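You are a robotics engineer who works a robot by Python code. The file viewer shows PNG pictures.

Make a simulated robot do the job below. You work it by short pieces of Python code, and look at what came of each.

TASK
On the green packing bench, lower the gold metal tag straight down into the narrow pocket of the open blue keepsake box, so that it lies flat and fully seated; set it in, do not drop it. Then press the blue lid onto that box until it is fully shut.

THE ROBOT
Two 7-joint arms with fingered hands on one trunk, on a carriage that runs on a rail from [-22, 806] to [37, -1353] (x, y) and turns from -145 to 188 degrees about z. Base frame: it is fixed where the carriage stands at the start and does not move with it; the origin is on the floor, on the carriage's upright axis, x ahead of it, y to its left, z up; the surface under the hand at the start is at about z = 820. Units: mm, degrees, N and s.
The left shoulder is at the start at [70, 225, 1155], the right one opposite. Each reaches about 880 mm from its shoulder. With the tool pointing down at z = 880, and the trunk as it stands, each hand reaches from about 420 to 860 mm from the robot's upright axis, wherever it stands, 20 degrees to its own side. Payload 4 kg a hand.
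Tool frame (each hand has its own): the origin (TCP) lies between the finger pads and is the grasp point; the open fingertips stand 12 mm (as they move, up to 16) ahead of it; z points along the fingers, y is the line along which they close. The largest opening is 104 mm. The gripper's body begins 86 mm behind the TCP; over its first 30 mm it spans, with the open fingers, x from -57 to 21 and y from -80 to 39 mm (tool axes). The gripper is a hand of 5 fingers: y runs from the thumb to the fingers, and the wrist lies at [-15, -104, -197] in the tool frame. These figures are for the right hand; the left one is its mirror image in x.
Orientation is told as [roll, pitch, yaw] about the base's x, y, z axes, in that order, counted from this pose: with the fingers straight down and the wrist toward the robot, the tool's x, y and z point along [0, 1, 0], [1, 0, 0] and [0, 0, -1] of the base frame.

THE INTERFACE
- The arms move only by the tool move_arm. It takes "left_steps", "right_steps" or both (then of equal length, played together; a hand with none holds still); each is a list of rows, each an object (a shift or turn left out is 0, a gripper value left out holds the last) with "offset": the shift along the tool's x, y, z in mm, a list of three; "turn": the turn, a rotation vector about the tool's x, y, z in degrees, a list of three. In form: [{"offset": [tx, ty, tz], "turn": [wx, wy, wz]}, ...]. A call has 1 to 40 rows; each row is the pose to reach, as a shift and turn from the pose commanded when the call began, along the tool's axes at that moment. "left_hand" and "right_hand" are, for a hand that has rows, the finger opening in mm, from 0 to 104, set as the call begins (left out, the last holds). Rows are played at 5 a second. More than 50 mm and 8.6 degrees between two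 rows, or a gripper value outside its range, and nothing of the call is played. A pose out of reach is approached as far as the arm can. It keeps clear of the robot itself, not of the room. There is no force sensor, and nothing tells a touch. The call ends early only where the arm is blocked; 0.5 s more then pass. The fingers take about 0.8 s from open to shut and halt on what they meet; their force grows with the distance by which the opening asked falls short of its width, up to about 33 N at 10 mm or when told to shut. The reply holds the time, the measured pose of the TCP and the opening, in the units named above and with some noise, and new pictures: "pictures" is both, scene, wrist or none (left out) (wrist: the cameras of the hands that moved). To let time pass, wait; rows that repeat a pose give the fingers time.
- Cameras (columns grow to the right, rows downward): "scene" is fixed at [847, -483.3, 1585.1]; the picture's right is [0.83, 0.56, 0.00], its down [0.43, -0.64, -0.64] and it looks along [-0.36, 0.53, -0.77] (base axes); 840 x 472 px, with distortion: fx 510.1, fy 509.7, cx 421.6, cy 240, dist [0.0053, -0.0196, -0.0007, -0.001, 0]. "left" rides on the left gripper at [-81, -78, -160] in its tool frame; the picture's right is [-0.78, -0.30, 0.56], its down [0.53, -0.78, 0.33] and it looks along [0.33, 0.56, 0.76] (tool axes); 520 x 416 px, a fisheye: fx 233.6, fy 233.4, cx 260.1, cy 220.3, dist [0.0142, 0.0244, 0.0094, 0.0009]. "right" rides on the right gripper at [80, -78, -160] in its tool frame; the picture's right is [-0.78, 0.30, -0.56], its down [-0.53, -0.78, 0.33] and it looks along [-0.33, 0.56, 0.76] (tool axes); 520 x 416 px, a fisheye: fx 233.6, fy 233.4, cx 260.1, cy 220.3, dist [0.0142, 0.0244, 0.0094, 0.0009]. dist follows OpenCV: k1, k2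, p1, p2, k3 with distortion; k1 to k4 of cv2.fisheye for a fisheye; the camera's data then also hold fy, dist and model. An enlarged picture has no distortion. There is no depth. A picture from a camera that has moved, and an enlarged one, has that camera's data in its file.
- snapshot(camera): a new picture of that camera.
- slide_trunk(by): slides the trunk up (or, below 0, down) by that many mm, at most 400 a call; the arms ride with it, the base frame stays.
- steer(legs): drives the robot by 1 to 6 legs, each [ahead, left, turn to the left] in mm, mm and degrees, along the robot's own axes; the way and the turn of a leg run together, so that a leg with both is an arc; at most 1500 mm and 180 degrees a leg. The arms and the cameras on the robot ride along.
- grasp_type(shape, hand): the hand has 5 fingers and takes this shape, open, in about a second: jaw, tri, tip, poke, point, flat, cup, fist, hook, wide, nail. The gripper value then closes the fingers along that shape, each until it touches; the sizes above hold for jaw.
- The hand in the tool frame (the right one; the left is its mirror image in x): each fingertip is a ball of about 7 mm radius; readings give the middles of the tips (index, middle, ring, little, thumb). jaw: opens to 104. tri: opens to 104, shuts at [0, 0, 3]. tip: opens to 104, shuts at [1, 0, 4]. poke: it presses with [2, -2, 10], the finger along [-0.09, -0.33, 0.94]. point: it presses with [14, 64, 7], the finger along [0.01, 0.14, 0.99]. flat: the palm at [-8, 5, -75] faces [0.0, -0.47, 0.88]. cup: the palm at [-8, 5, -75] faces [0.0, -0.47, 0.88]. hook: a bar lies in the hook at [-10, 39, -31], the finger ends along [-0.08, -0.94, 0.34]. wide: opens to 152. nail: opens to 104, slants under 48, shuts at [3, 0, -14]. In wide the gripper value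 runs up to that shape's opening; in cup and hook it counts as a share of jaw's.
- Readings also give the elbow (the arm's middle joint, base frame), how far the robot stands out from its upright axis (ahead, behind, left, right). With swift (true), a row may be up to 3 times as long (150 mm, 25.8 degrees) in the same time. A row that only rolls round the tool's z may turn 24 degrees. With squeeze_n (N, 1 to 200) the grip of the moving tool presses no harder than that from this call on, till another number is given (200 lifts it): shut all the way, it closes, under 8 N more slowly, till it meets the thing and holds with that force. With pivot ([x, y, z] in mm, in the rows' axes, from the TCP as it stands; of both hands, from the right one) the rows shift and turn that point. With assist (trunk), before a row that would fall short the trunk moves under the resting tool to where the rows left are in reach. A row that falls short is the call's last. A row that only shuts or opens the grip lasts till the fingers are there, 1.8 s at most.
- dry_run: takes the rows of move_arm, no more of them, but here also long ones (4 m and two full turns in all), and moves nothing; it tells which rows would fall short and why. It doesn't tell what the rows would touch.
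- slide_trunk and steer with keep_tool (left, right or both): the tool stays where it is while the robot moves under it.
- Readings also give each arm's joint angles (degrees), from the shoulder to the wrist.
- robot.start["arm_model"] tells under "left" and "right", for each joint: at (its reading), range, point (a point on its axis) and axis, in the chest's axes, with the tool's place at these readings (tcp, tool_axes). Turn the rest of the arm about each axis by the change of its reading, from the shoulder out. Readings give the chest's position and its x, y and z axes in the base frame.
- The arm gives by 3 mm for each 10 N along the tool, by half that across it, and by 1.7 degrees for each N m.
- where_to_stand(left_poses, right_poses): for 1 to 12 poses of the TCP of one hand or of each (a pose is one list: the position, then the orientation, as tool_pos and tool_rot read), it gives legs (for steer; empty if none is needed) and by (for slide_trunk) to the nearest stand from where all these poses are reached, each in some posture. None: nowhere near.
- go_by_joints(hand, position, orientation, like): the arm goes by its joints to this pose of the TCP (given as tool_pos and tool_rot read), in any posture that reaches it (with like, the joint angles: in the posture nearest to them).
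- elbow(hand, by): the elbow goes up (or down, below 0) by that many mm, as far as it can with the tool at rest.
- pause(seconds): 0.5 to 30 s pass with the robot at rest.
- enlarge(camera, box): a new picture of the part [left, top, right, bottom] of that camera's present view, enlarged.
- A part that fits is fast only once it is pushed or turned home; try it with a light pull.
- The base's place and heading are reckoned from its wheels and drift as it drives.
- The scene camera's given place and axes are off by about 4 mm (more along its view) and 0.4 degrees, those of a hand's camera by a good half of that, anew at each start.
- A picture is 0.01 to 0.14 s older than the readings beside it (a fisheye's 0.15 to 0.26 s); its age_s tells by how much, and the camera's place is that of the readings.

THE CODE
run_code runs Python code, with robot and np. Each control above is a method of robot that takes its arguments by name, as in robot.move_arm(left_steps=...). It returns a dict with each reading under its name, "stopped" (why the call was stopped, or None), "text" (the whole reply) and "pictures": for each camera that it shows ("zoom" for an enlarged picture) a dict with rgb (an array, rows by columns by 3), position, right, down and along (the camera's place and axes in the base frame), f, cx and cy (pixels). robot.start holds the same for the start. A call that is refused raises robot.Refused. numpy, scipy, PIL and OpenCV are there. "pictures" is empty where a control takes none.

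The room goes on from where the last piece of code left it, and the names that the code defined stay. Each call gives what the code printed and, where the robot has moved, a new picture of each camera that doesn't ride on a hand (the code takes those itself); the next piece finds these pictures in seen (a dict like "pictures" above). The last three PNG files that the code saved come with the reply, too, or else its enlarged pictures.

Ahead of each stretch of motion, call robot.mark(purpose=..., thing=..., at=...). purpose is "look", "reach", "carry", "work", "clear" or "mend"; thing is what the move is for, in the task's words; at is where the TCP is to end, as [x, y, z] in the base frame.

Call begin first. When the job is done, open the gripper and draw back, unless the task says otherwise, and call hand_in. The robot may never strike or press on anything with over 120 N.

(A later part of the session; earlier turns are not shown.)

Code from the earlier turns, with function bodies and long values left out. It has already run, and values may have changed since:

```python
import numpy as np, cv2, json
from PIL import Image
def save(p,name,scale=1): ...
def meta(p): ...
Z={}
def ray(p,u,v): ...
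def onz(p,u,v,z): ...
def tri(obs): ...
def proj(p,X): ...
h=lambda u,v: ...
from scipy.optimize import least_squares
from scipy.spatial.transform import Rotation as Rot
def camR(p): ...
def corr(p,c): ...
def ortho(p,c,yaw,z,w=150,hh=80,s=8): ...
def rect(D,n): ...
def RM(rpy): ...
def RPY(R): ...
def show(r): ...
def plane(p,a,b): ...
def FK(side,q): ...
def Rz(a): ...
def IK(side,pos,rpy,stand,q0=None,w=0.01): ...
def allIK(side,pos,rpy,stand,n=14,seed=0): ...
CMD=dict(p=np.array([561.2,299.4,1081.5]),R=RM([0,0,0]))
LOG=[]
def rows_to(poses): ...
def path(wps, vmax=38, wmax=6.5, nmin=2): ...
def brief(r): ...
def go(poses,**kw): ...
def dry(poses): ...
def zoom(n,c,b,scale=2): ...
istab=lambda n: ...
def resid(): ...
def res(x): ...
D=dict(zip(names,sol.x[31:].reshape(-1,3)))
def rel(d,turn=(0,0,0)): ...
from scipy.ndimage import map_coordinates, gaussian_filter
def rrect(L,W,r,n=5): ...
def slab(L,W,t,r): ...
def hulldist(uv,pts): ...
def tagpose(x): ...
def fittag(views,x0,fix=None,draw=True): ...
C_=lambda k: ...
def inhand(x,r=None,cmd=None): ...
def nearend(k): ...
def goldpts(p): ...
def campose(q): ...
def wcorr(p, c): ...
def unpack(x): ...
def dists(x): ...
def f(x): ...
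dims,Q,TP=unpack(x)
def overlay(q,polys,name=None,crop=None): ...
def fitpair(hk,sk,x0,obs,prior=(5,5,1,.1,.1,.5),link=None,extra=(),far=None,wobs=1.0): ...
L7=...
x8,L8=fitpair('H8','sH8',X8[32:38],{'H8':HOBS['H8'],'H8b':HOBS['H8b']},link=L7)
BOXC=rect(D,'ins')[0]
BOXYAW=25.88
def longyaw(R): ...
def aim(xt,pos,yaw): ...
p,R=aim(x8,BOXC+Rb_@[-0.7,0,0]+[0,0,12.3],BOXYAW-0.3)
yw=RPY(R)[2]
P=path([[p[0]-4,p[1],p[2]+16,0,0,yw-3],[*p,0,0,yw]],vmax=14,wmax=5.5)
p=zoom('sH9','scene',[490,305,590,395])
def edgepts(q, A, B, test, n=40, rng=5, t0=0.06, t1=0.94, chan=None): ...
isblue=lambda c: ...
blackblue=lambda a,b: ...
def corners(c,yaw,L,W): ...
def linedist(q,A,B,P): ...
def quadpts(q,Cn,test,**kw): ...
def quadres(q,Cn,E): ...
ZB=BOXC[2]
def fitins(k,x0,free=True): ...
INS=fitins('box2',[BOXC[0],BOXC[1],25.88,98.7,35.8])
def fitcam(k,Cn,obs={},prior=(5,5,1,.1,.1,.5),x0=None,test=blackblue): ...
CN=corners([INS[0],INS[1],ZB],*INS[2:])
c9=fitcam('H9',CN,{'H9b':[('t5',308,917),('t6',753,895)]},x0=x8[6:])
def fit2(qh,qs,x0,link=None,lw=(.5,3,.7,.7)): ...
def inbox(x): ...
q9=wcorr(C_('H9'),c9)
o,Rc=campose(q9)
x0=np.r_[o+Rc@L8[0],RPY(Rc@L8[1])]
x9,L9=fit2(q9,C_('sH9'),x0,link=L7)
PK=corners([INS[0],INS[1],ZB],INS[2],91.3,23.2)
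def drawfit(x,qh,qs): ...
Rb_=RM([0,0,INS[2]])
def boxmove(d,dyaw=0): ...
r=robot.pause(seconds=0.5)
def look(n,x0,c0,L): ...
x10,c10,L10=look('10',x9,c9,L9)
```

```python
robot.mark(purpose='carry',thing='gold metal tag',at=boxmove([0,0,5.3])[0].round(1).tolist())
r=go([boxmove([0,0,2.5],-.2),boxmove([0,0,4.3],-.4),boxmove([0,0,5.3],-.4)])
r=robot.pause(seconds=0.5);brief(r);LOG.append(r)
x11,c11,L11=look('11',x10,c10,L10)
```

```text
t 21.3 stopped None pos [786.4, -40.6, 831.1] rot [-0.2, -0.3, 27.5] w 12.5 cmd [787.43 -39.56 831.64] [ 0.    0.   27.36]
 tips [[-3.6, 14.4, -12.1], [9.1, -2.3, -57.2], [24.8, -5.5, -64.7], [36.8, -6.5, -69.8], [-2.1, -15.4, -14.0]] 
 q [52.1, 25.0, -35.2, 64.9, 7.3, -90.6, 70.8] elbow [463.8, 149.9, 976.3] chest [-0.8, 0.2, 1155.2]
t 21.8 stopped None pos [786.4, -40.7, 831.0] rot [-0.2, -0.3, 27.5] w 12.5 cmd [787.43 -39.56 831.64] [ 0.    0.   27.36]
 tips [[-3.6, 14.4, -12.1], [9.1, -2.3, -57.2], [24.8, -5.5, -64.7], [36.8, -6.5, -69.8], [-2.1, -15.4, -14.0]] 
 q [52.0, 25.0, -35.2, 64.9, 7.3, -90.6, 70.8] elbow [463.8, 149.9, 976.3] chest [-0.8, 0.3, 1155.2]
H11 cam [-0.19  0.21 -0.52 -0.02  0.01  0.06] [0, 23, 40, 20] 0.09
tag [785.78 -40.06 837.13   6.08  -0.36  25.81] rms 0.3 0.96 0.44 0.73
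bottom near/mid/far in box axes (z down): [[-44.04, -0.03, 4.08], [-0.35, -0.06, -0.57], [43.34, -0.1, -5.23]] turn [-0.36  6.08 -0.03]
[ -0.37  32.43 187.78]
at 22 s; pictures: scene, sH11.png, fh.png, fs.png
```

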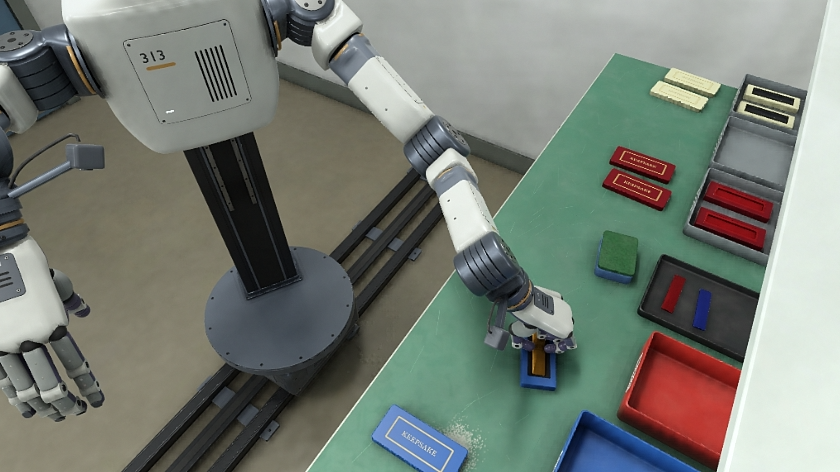

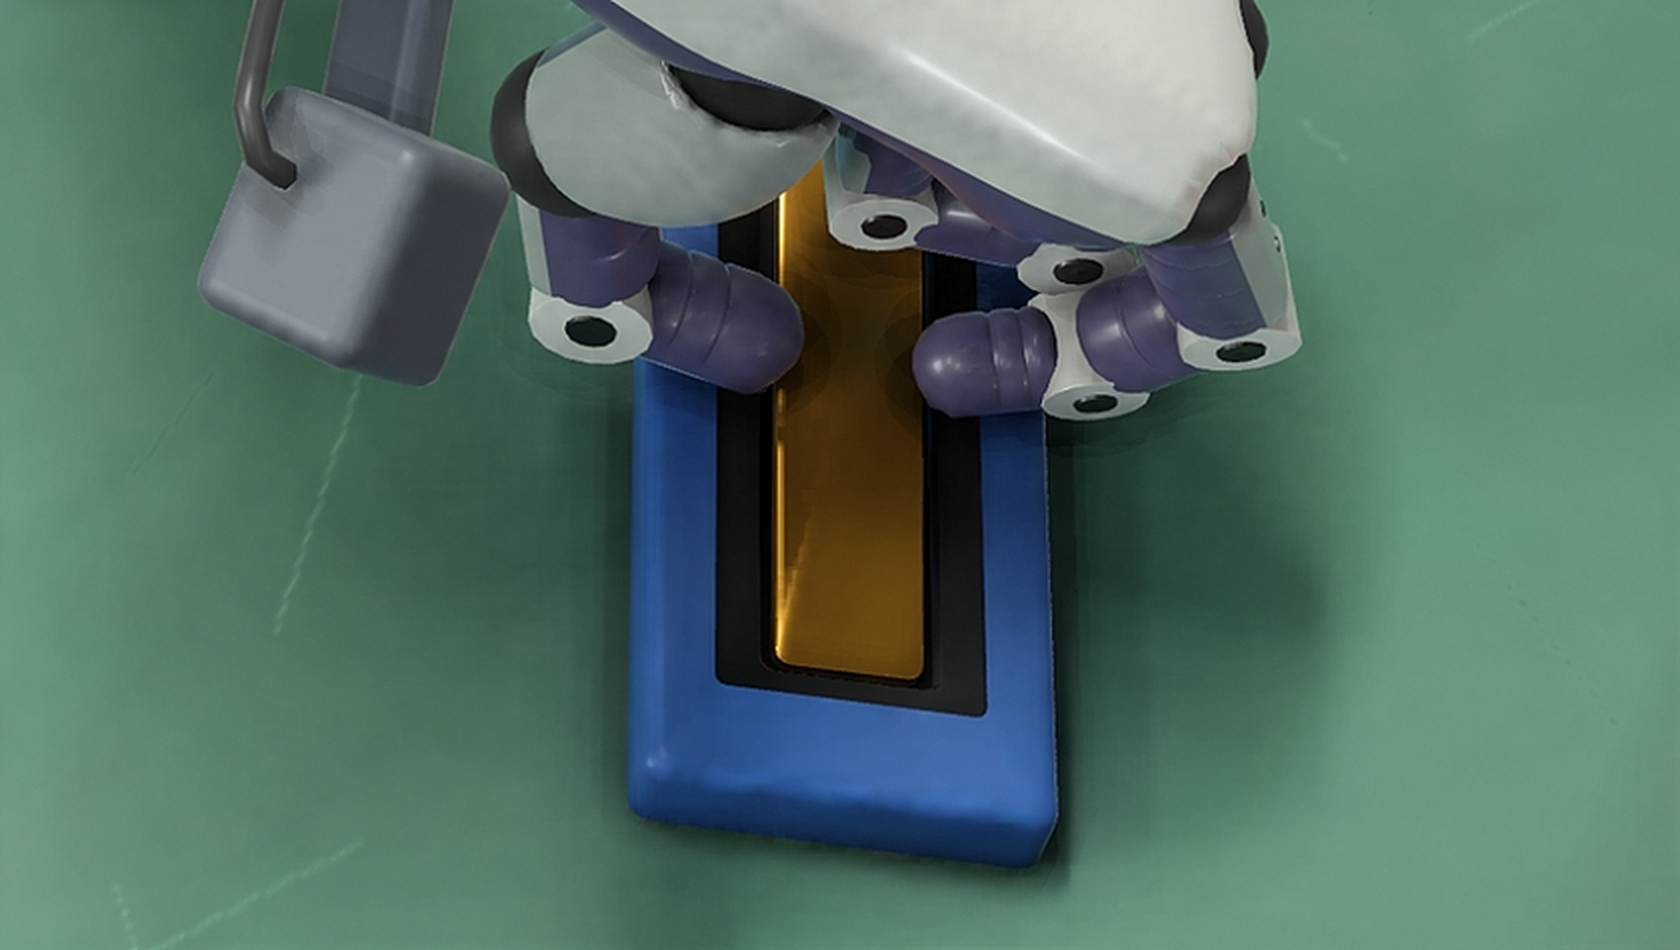

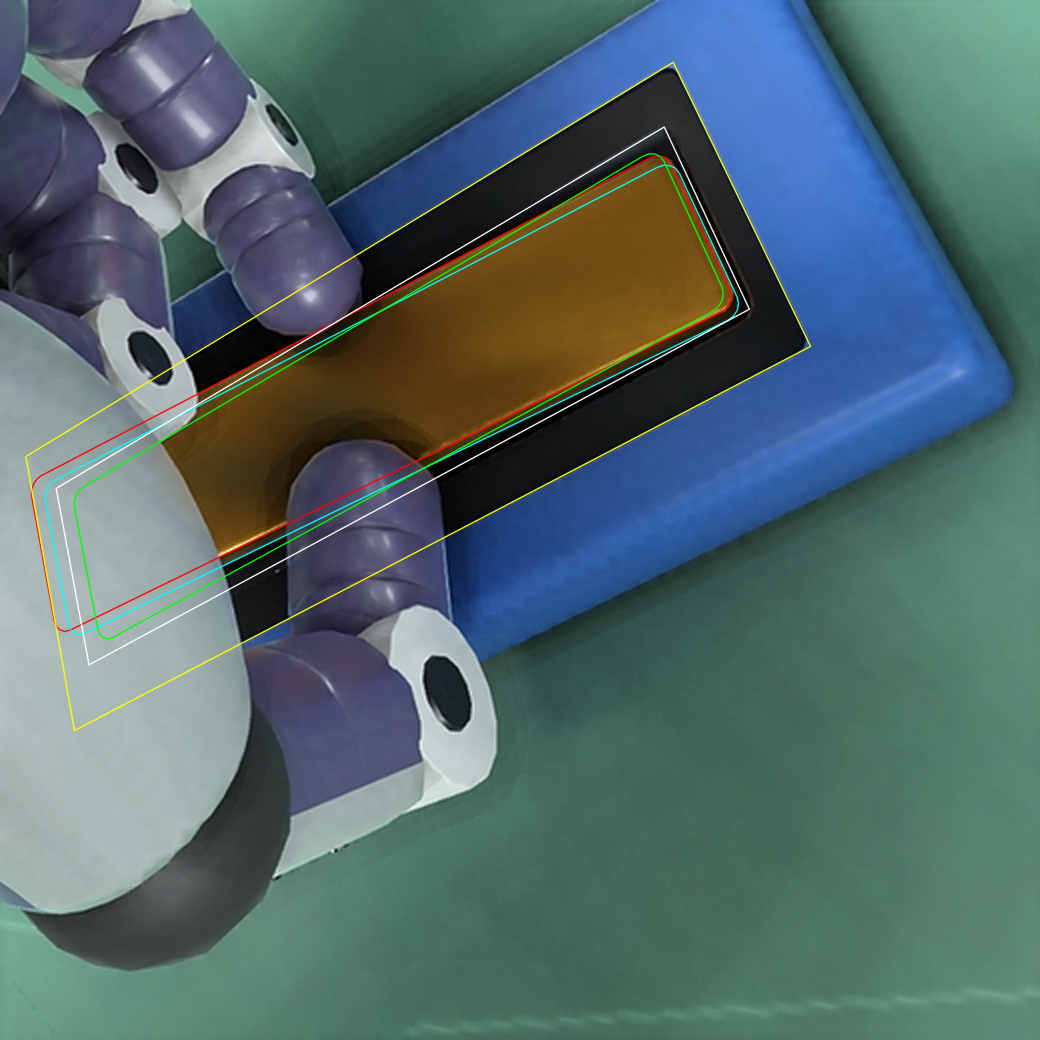

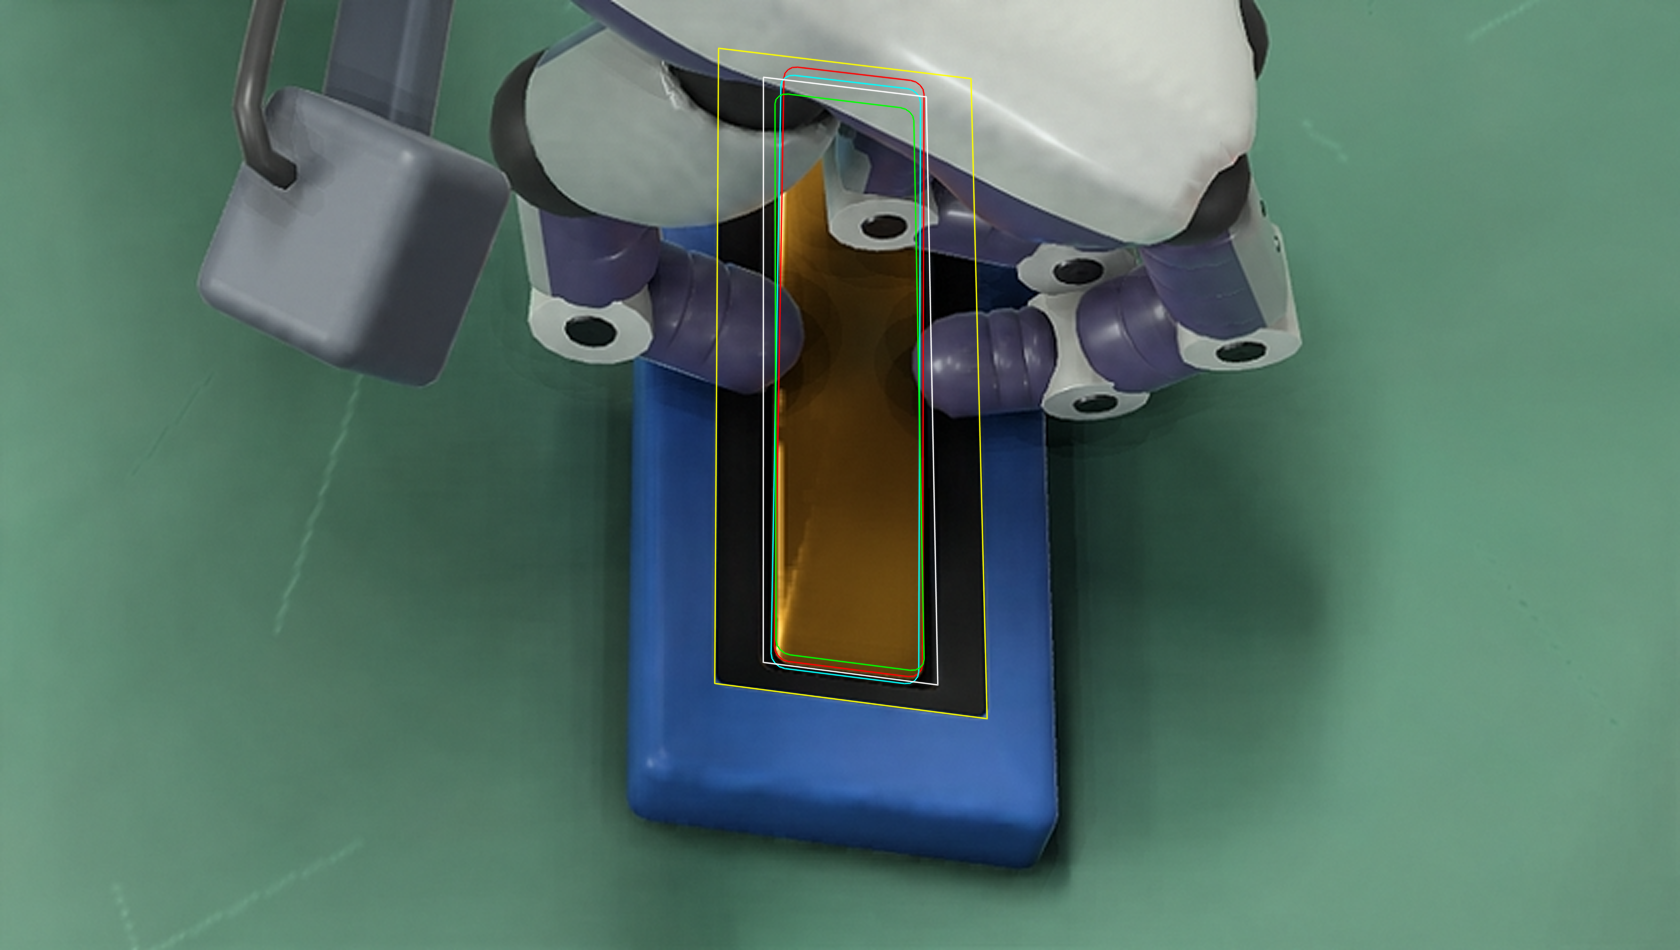

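```python
r=go([boxmove([0,0,1.2]),boxmove([0,0,2.3])])
r=robot.pause(seconds=0.5);brief(r);LOG.append(r)
x12,c12,L12=look('12',x11,c11,L11)
print(nearend('H10'),nearend('H11'),nearend('H12'))
```

```text
t 22.4 stopped None pos [786.6, -40.1, 829.0] rot [-0.3, -0.3, 27.5] w 12.5 cmd [787.43 -39.56 829.34] [ 0.    0.   27.36]
 tips [[-3.6, 14.4, -12.1], [9.1, -2.3, -57.2], [24.8, -5.5, -64.7], [36.8, -6.5, -69.8], [-2.1, -15.4, -14.0]] 
 q [51.9, 24.9, -35.3, 64.7, 7.2, -90.3, 70.9] elbow [461.3, 149.1, 975.2] chest [-1.0, 0.3, 1155.3]
t 22.9 stopped None pos [786.5, -40.1, 829.0] rot [-0.3, -0.3, 27.5] w 12.5 cmd [787.43 -39.56 829.34] [ 0.    0.   27.36]
 tips [[-2.7, 14.0, -13.0], [9.1, -2.3, -57.2], [24.8, -5.5, -64.7], [36.8, -6.5, -69.8], [-2.1, -15.4, -14.0]] 
 q [51.9, 24.9, -35.3, 64.8, 7.2, -90.3, 70.9] elbow [461.3, 149.1, 975.2] chest [-1.0, 0.3, 1155.3]
H12 cam [ 0.34  0.05 -0.63 -0.01  0.01  0.06] [0, 22, 40, 20] 0.06
tag [785.66 -39.96 835.67   4.92  -0.57  26.22] rms 0.26 0.96 0.48 0.7
bottom near/mid/far in box axes (z down): [[-44.04, 0.23, 4.67], [-0.26, -0.12, 0.9], [43.51, -0.48, -2.87]] turn [-0.55  4.92 -0.44]
[ -0.64  32.46 187.71]
(array([352.78, 114.43]), np.float64(226.54), np.float64(314.91)) (array([350.77, 112.03]), np.float64(226.13), np.float64(314.82)) (array([348.19, 109.72]), np.float64(222.99), np.float64(311.94))
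at 23 s; pictures: scene, sH12.png, fh.png, fs.png
```

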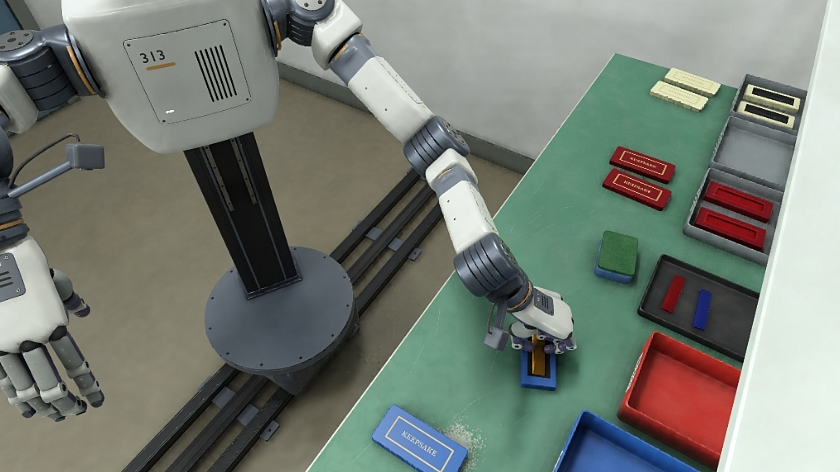

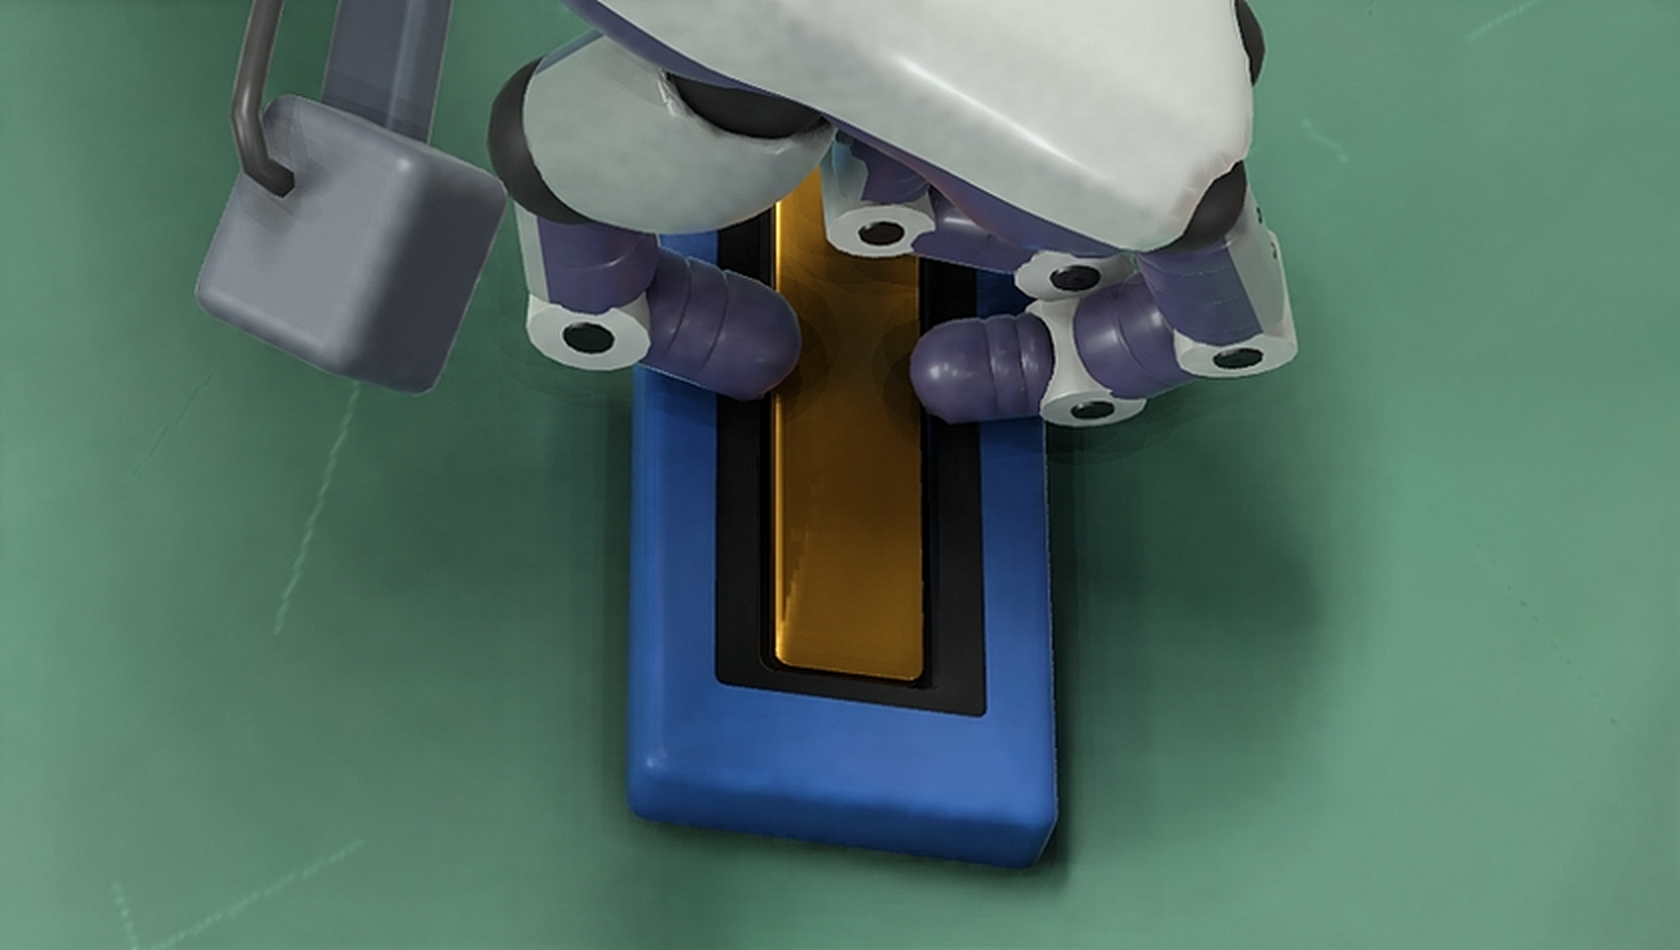

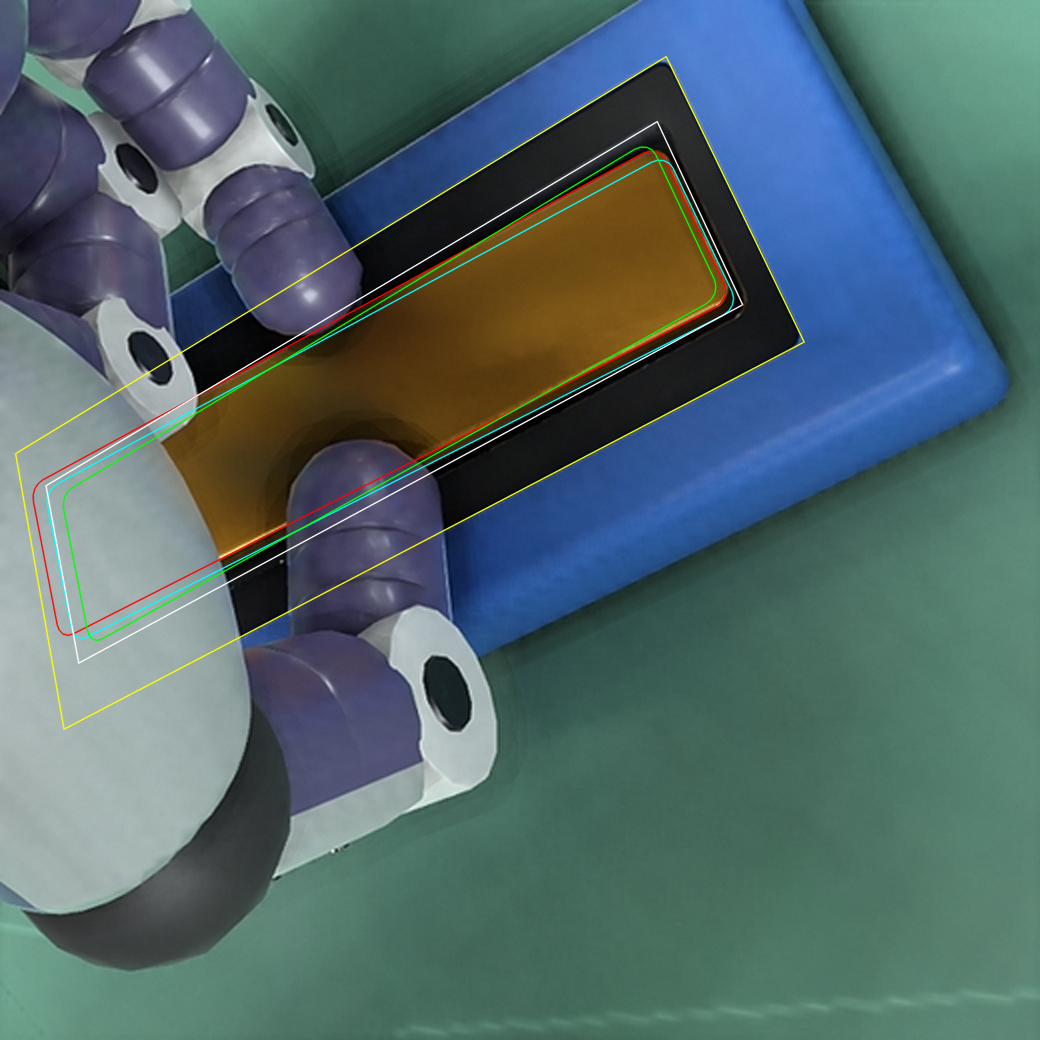

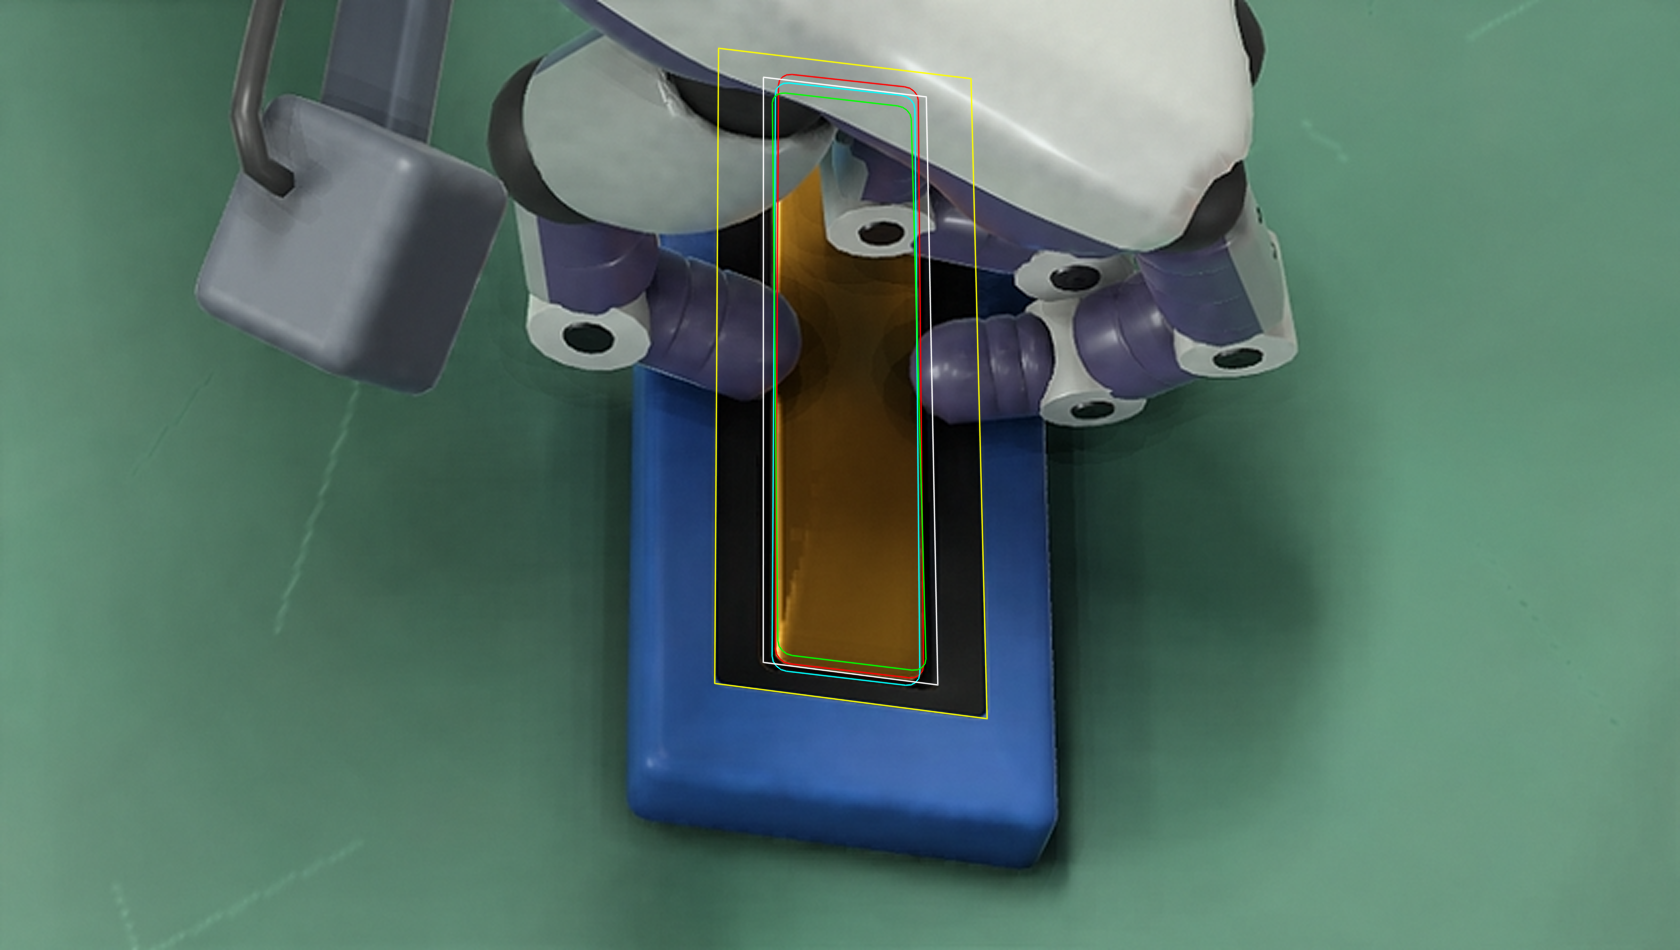

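```python
r=go([boxmove([0,0,1.0],-.2)],squeeze_n=2)
robot.mark(purpose='clear',thing='gold metal tag',at=CMD['p'].round(1).tolist())
r=go([rel([0,0,0])],left_hand=21)
r=robot.pause(seconds=0.5);brief(r);LOG.append(r)
x13,c13,L13=look('13',x12,c12,L12)
```

```text
t 23.6 stopped None pos [787.1, -39.2, 828.8] rot [-0.3, -0.4, 27.7] w 15.0 cmd [787.43 -39.56 828.34] [ 0.    0.   27.16]
 tips [[-2.7, 14.0, -13.0], [8.6, -4.3, -54.5], [24.7, -6.2, -62.0], [36.1, -6.8, -68.8], [-2.3, -17.0, -14.4]] 
 q [51.8, 24.9, -35.3, 64.7, 7.1, -90.2, 71.0] elbow [461.3, 149.1, 975.2] chest [-1.1, 0.4, 1155.3]
t 24.8 stopped None pos [786.8, -39.5, 828.4] rot [-0.3, -0.3, 27.5] w 20.5 cmd [787.43 -39.56 828.34] [ 0.    0.   27.16]
 tips [[-2.6, 15.8, -13.8], [9.0, -4.2, -54.0], [24.7, -6.2, -62.0], [37.4, -6.5, -67.9], [-2.0, -18.8, -15.2]] 
 q [51.8, 24.9, -35.3, 64.7, 7.2, -90.2, 71.0] elbow [464.9, 147.2, 973.2] chest [-1.1, 0.3, 1155.2]
t 25.3 stopped None pos [786.9, -39.6, 828.7] rot [-0.3, -0.3, 27.5] w 20.9 cmd [787.43 -39.56 828.34] [ 0.    0.   27.16]
 tips [[-3.0, 17.1, -13.9], [9.0, -4.2, -54.0], [24.7, -6.2, -62.0], [37.4, -6.5, -67.9], [-2.0, -18.8, -15.2]] 
 q [51.8, 24.9, -35.3, 64.7, 7.1, -90.2, 71.0] elbow [464.1, 147.1, 974.7] chest [-1.1, 0.3, 1155.3]
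H13 cam [ 0.33  0.63 -0.77 -0.01  0.01 -0.01] [0, 21, 40, 20] 0.06
tag [784.79 -40.22 833.65   1.22   8.17  26.4 ] rms 0.39 0.89 0.34 0.8
bottom near/mid/far in box axes (z down): [[-44.23, -1.11, 3.82], [-0.3, -1.43, 2.9], [43.63, -1.75, 1.97]] turn [ 8.18  1.17 -0.51]
[ -0.29  33.2  188.04]
at 25 s; pictures: scene, sH13.png, fh.png, fs.png
```

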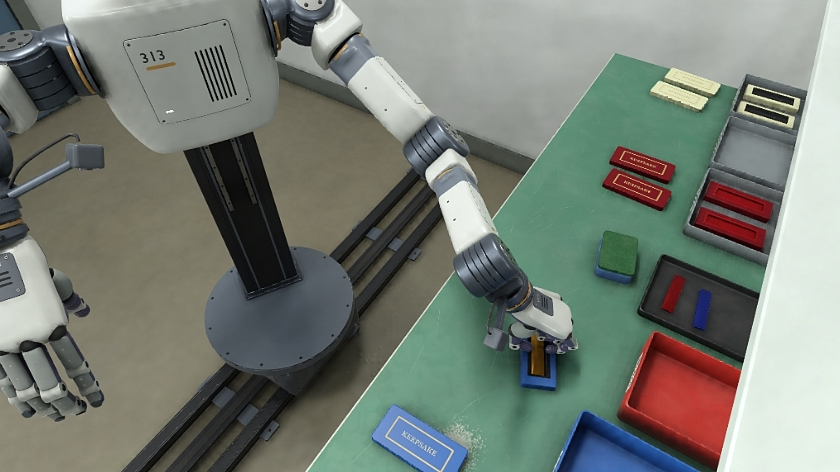

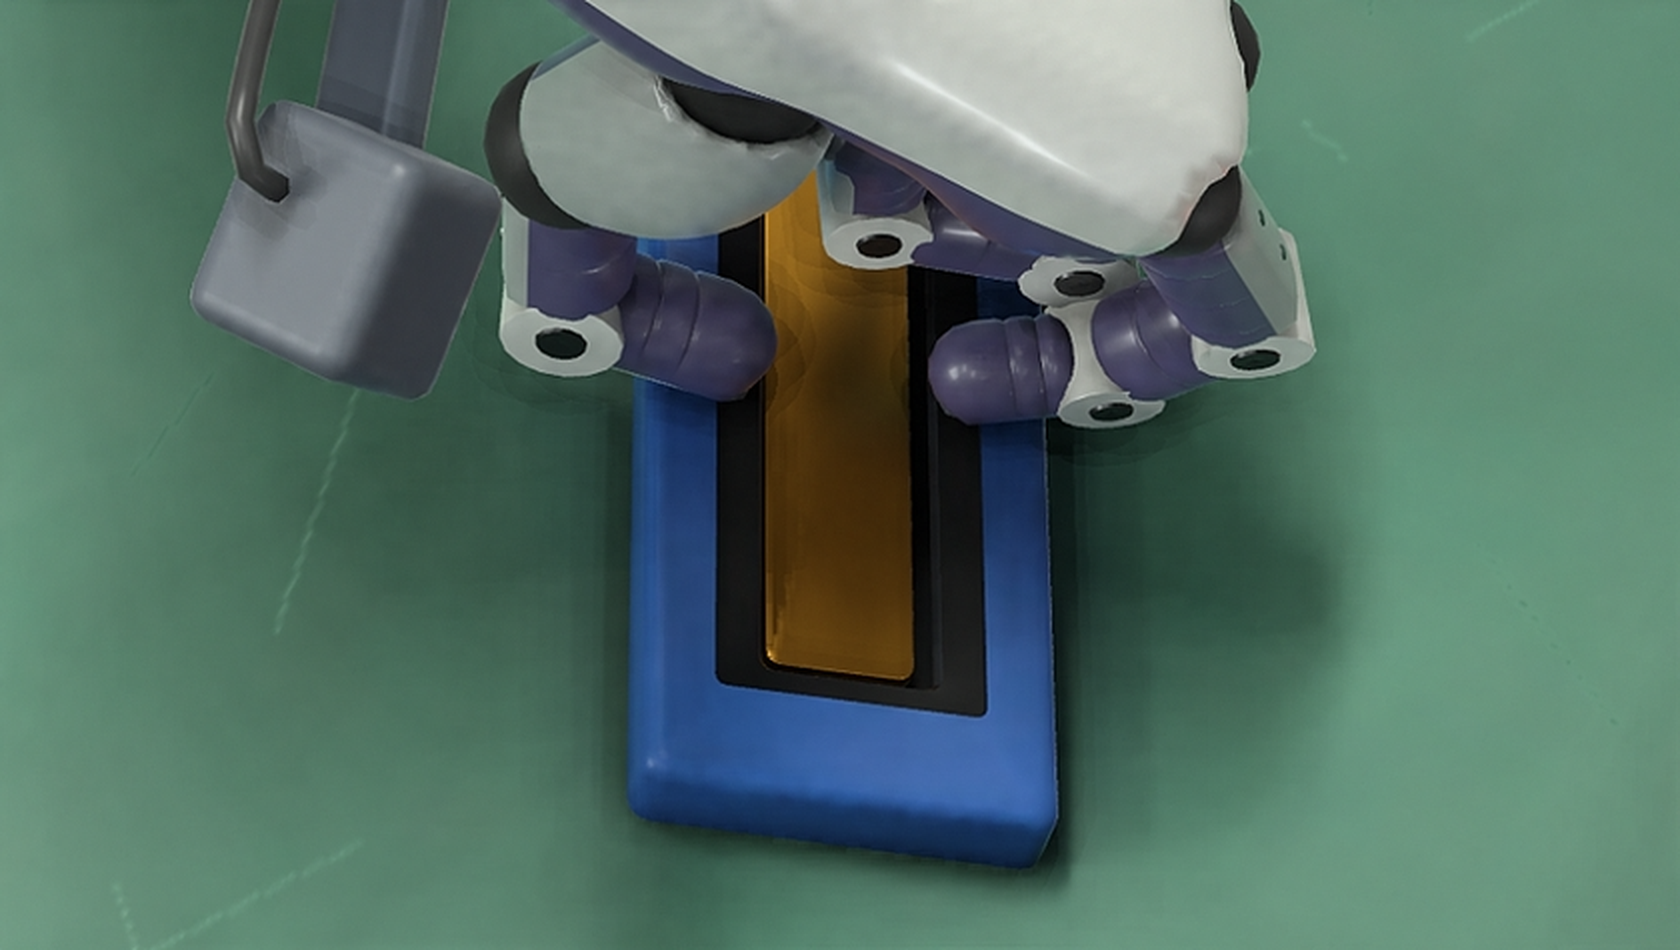

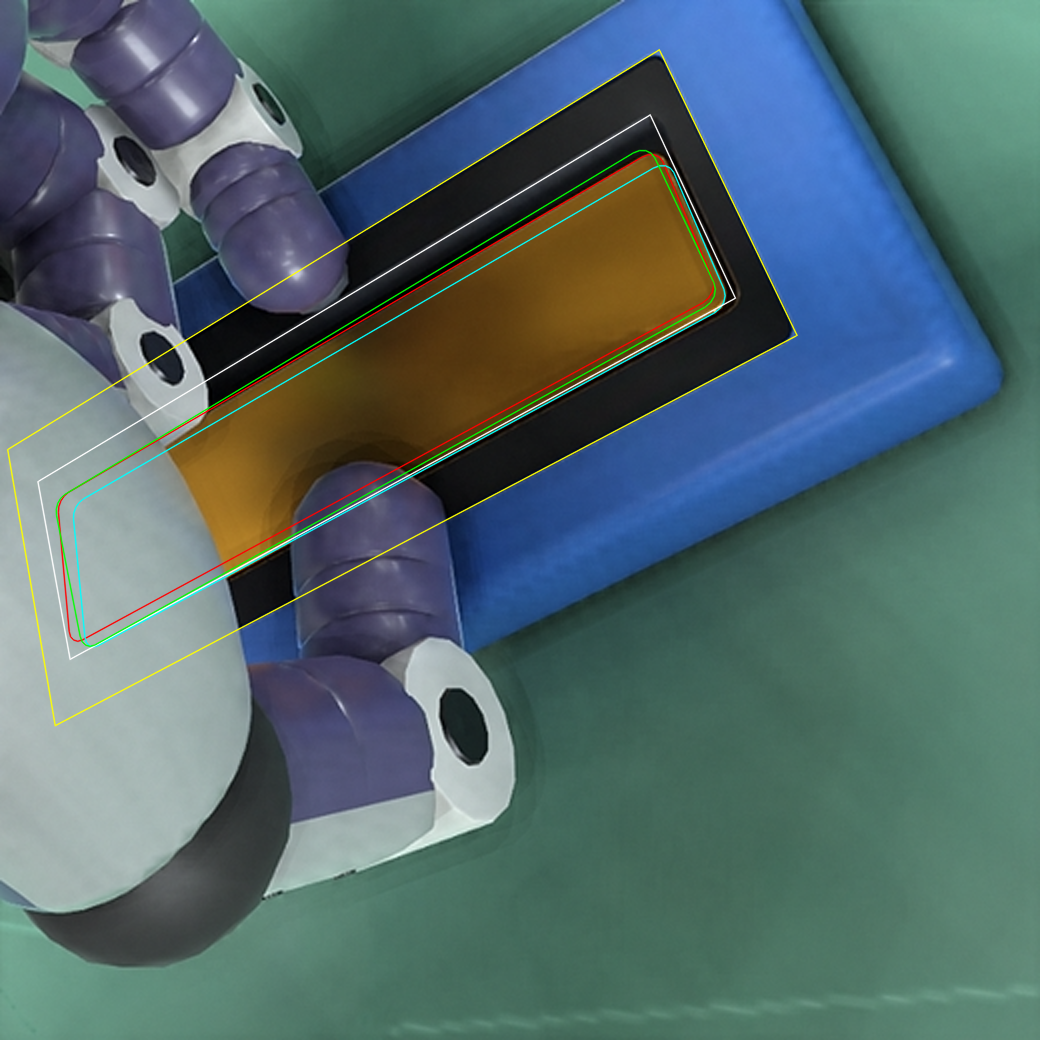

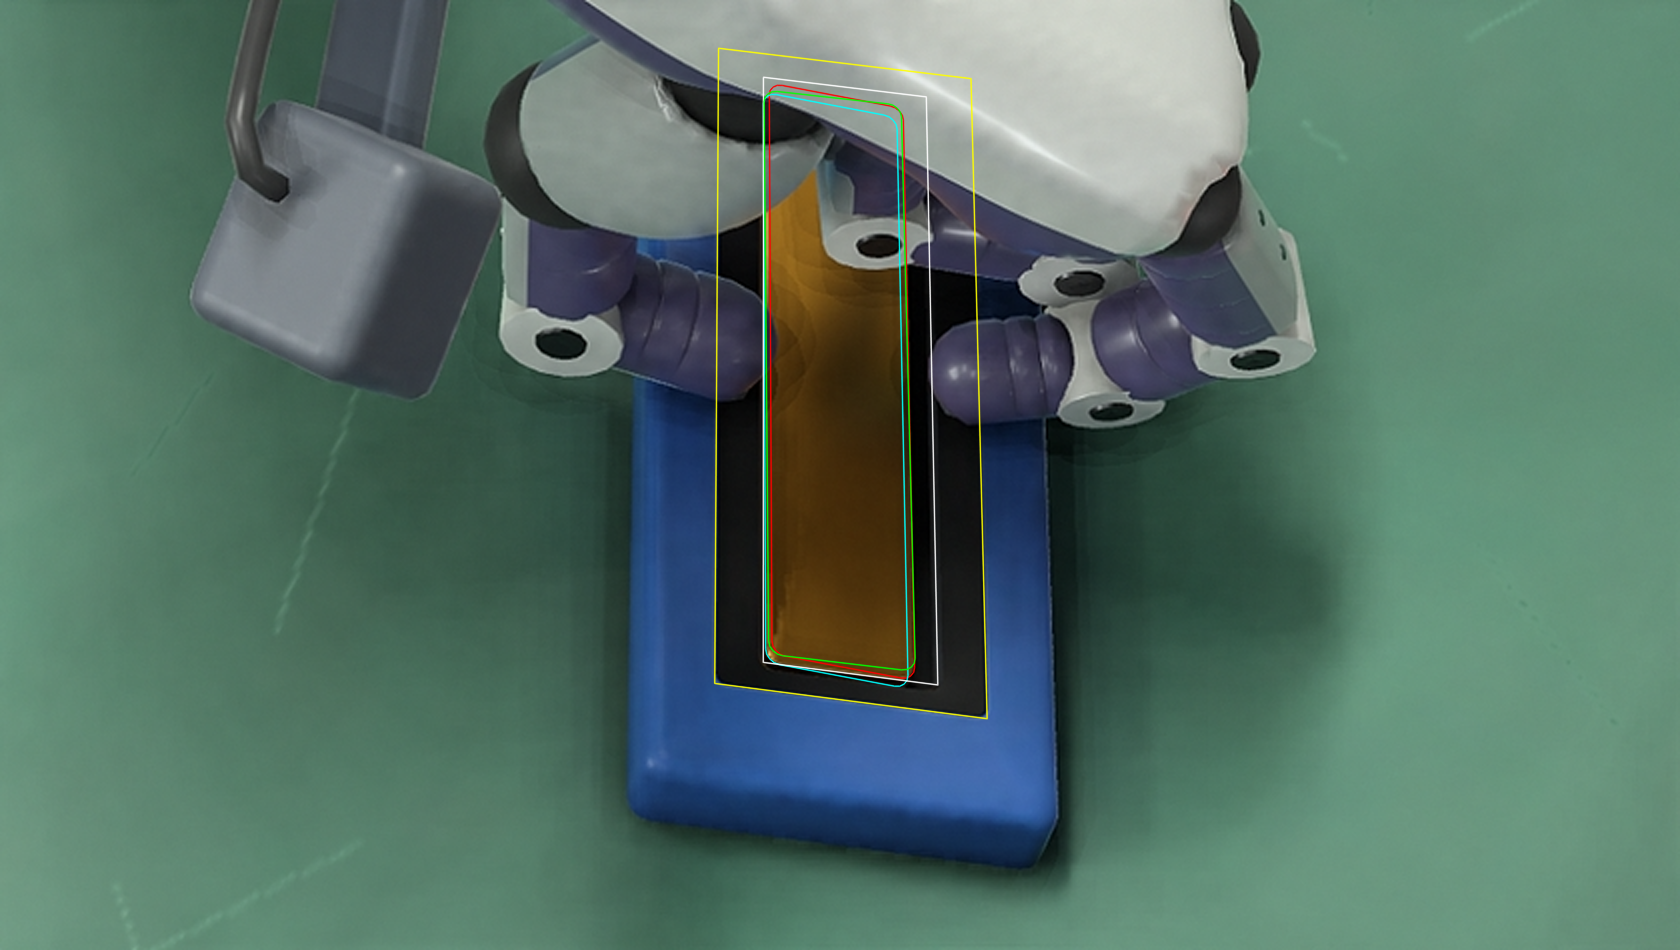

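```python
def bright(k,g=0.6,s=2):
    im=(255*(Z[k]['rgb']/255.)**g).astype(np.uint8); Image.fromarray(im).resize((im.shape[1]*s,im.shape[0]*s),Image.LANCZOS).save(k+'.png')
zoom('E1','left',[275,215,325,265]);bright('E1')
zoom('E2','scene',[520,360,560,383]);bright('E2')
bright('H13')
```

```text
at 25 s; pictures: E1.png, E2.png, H13.png
```

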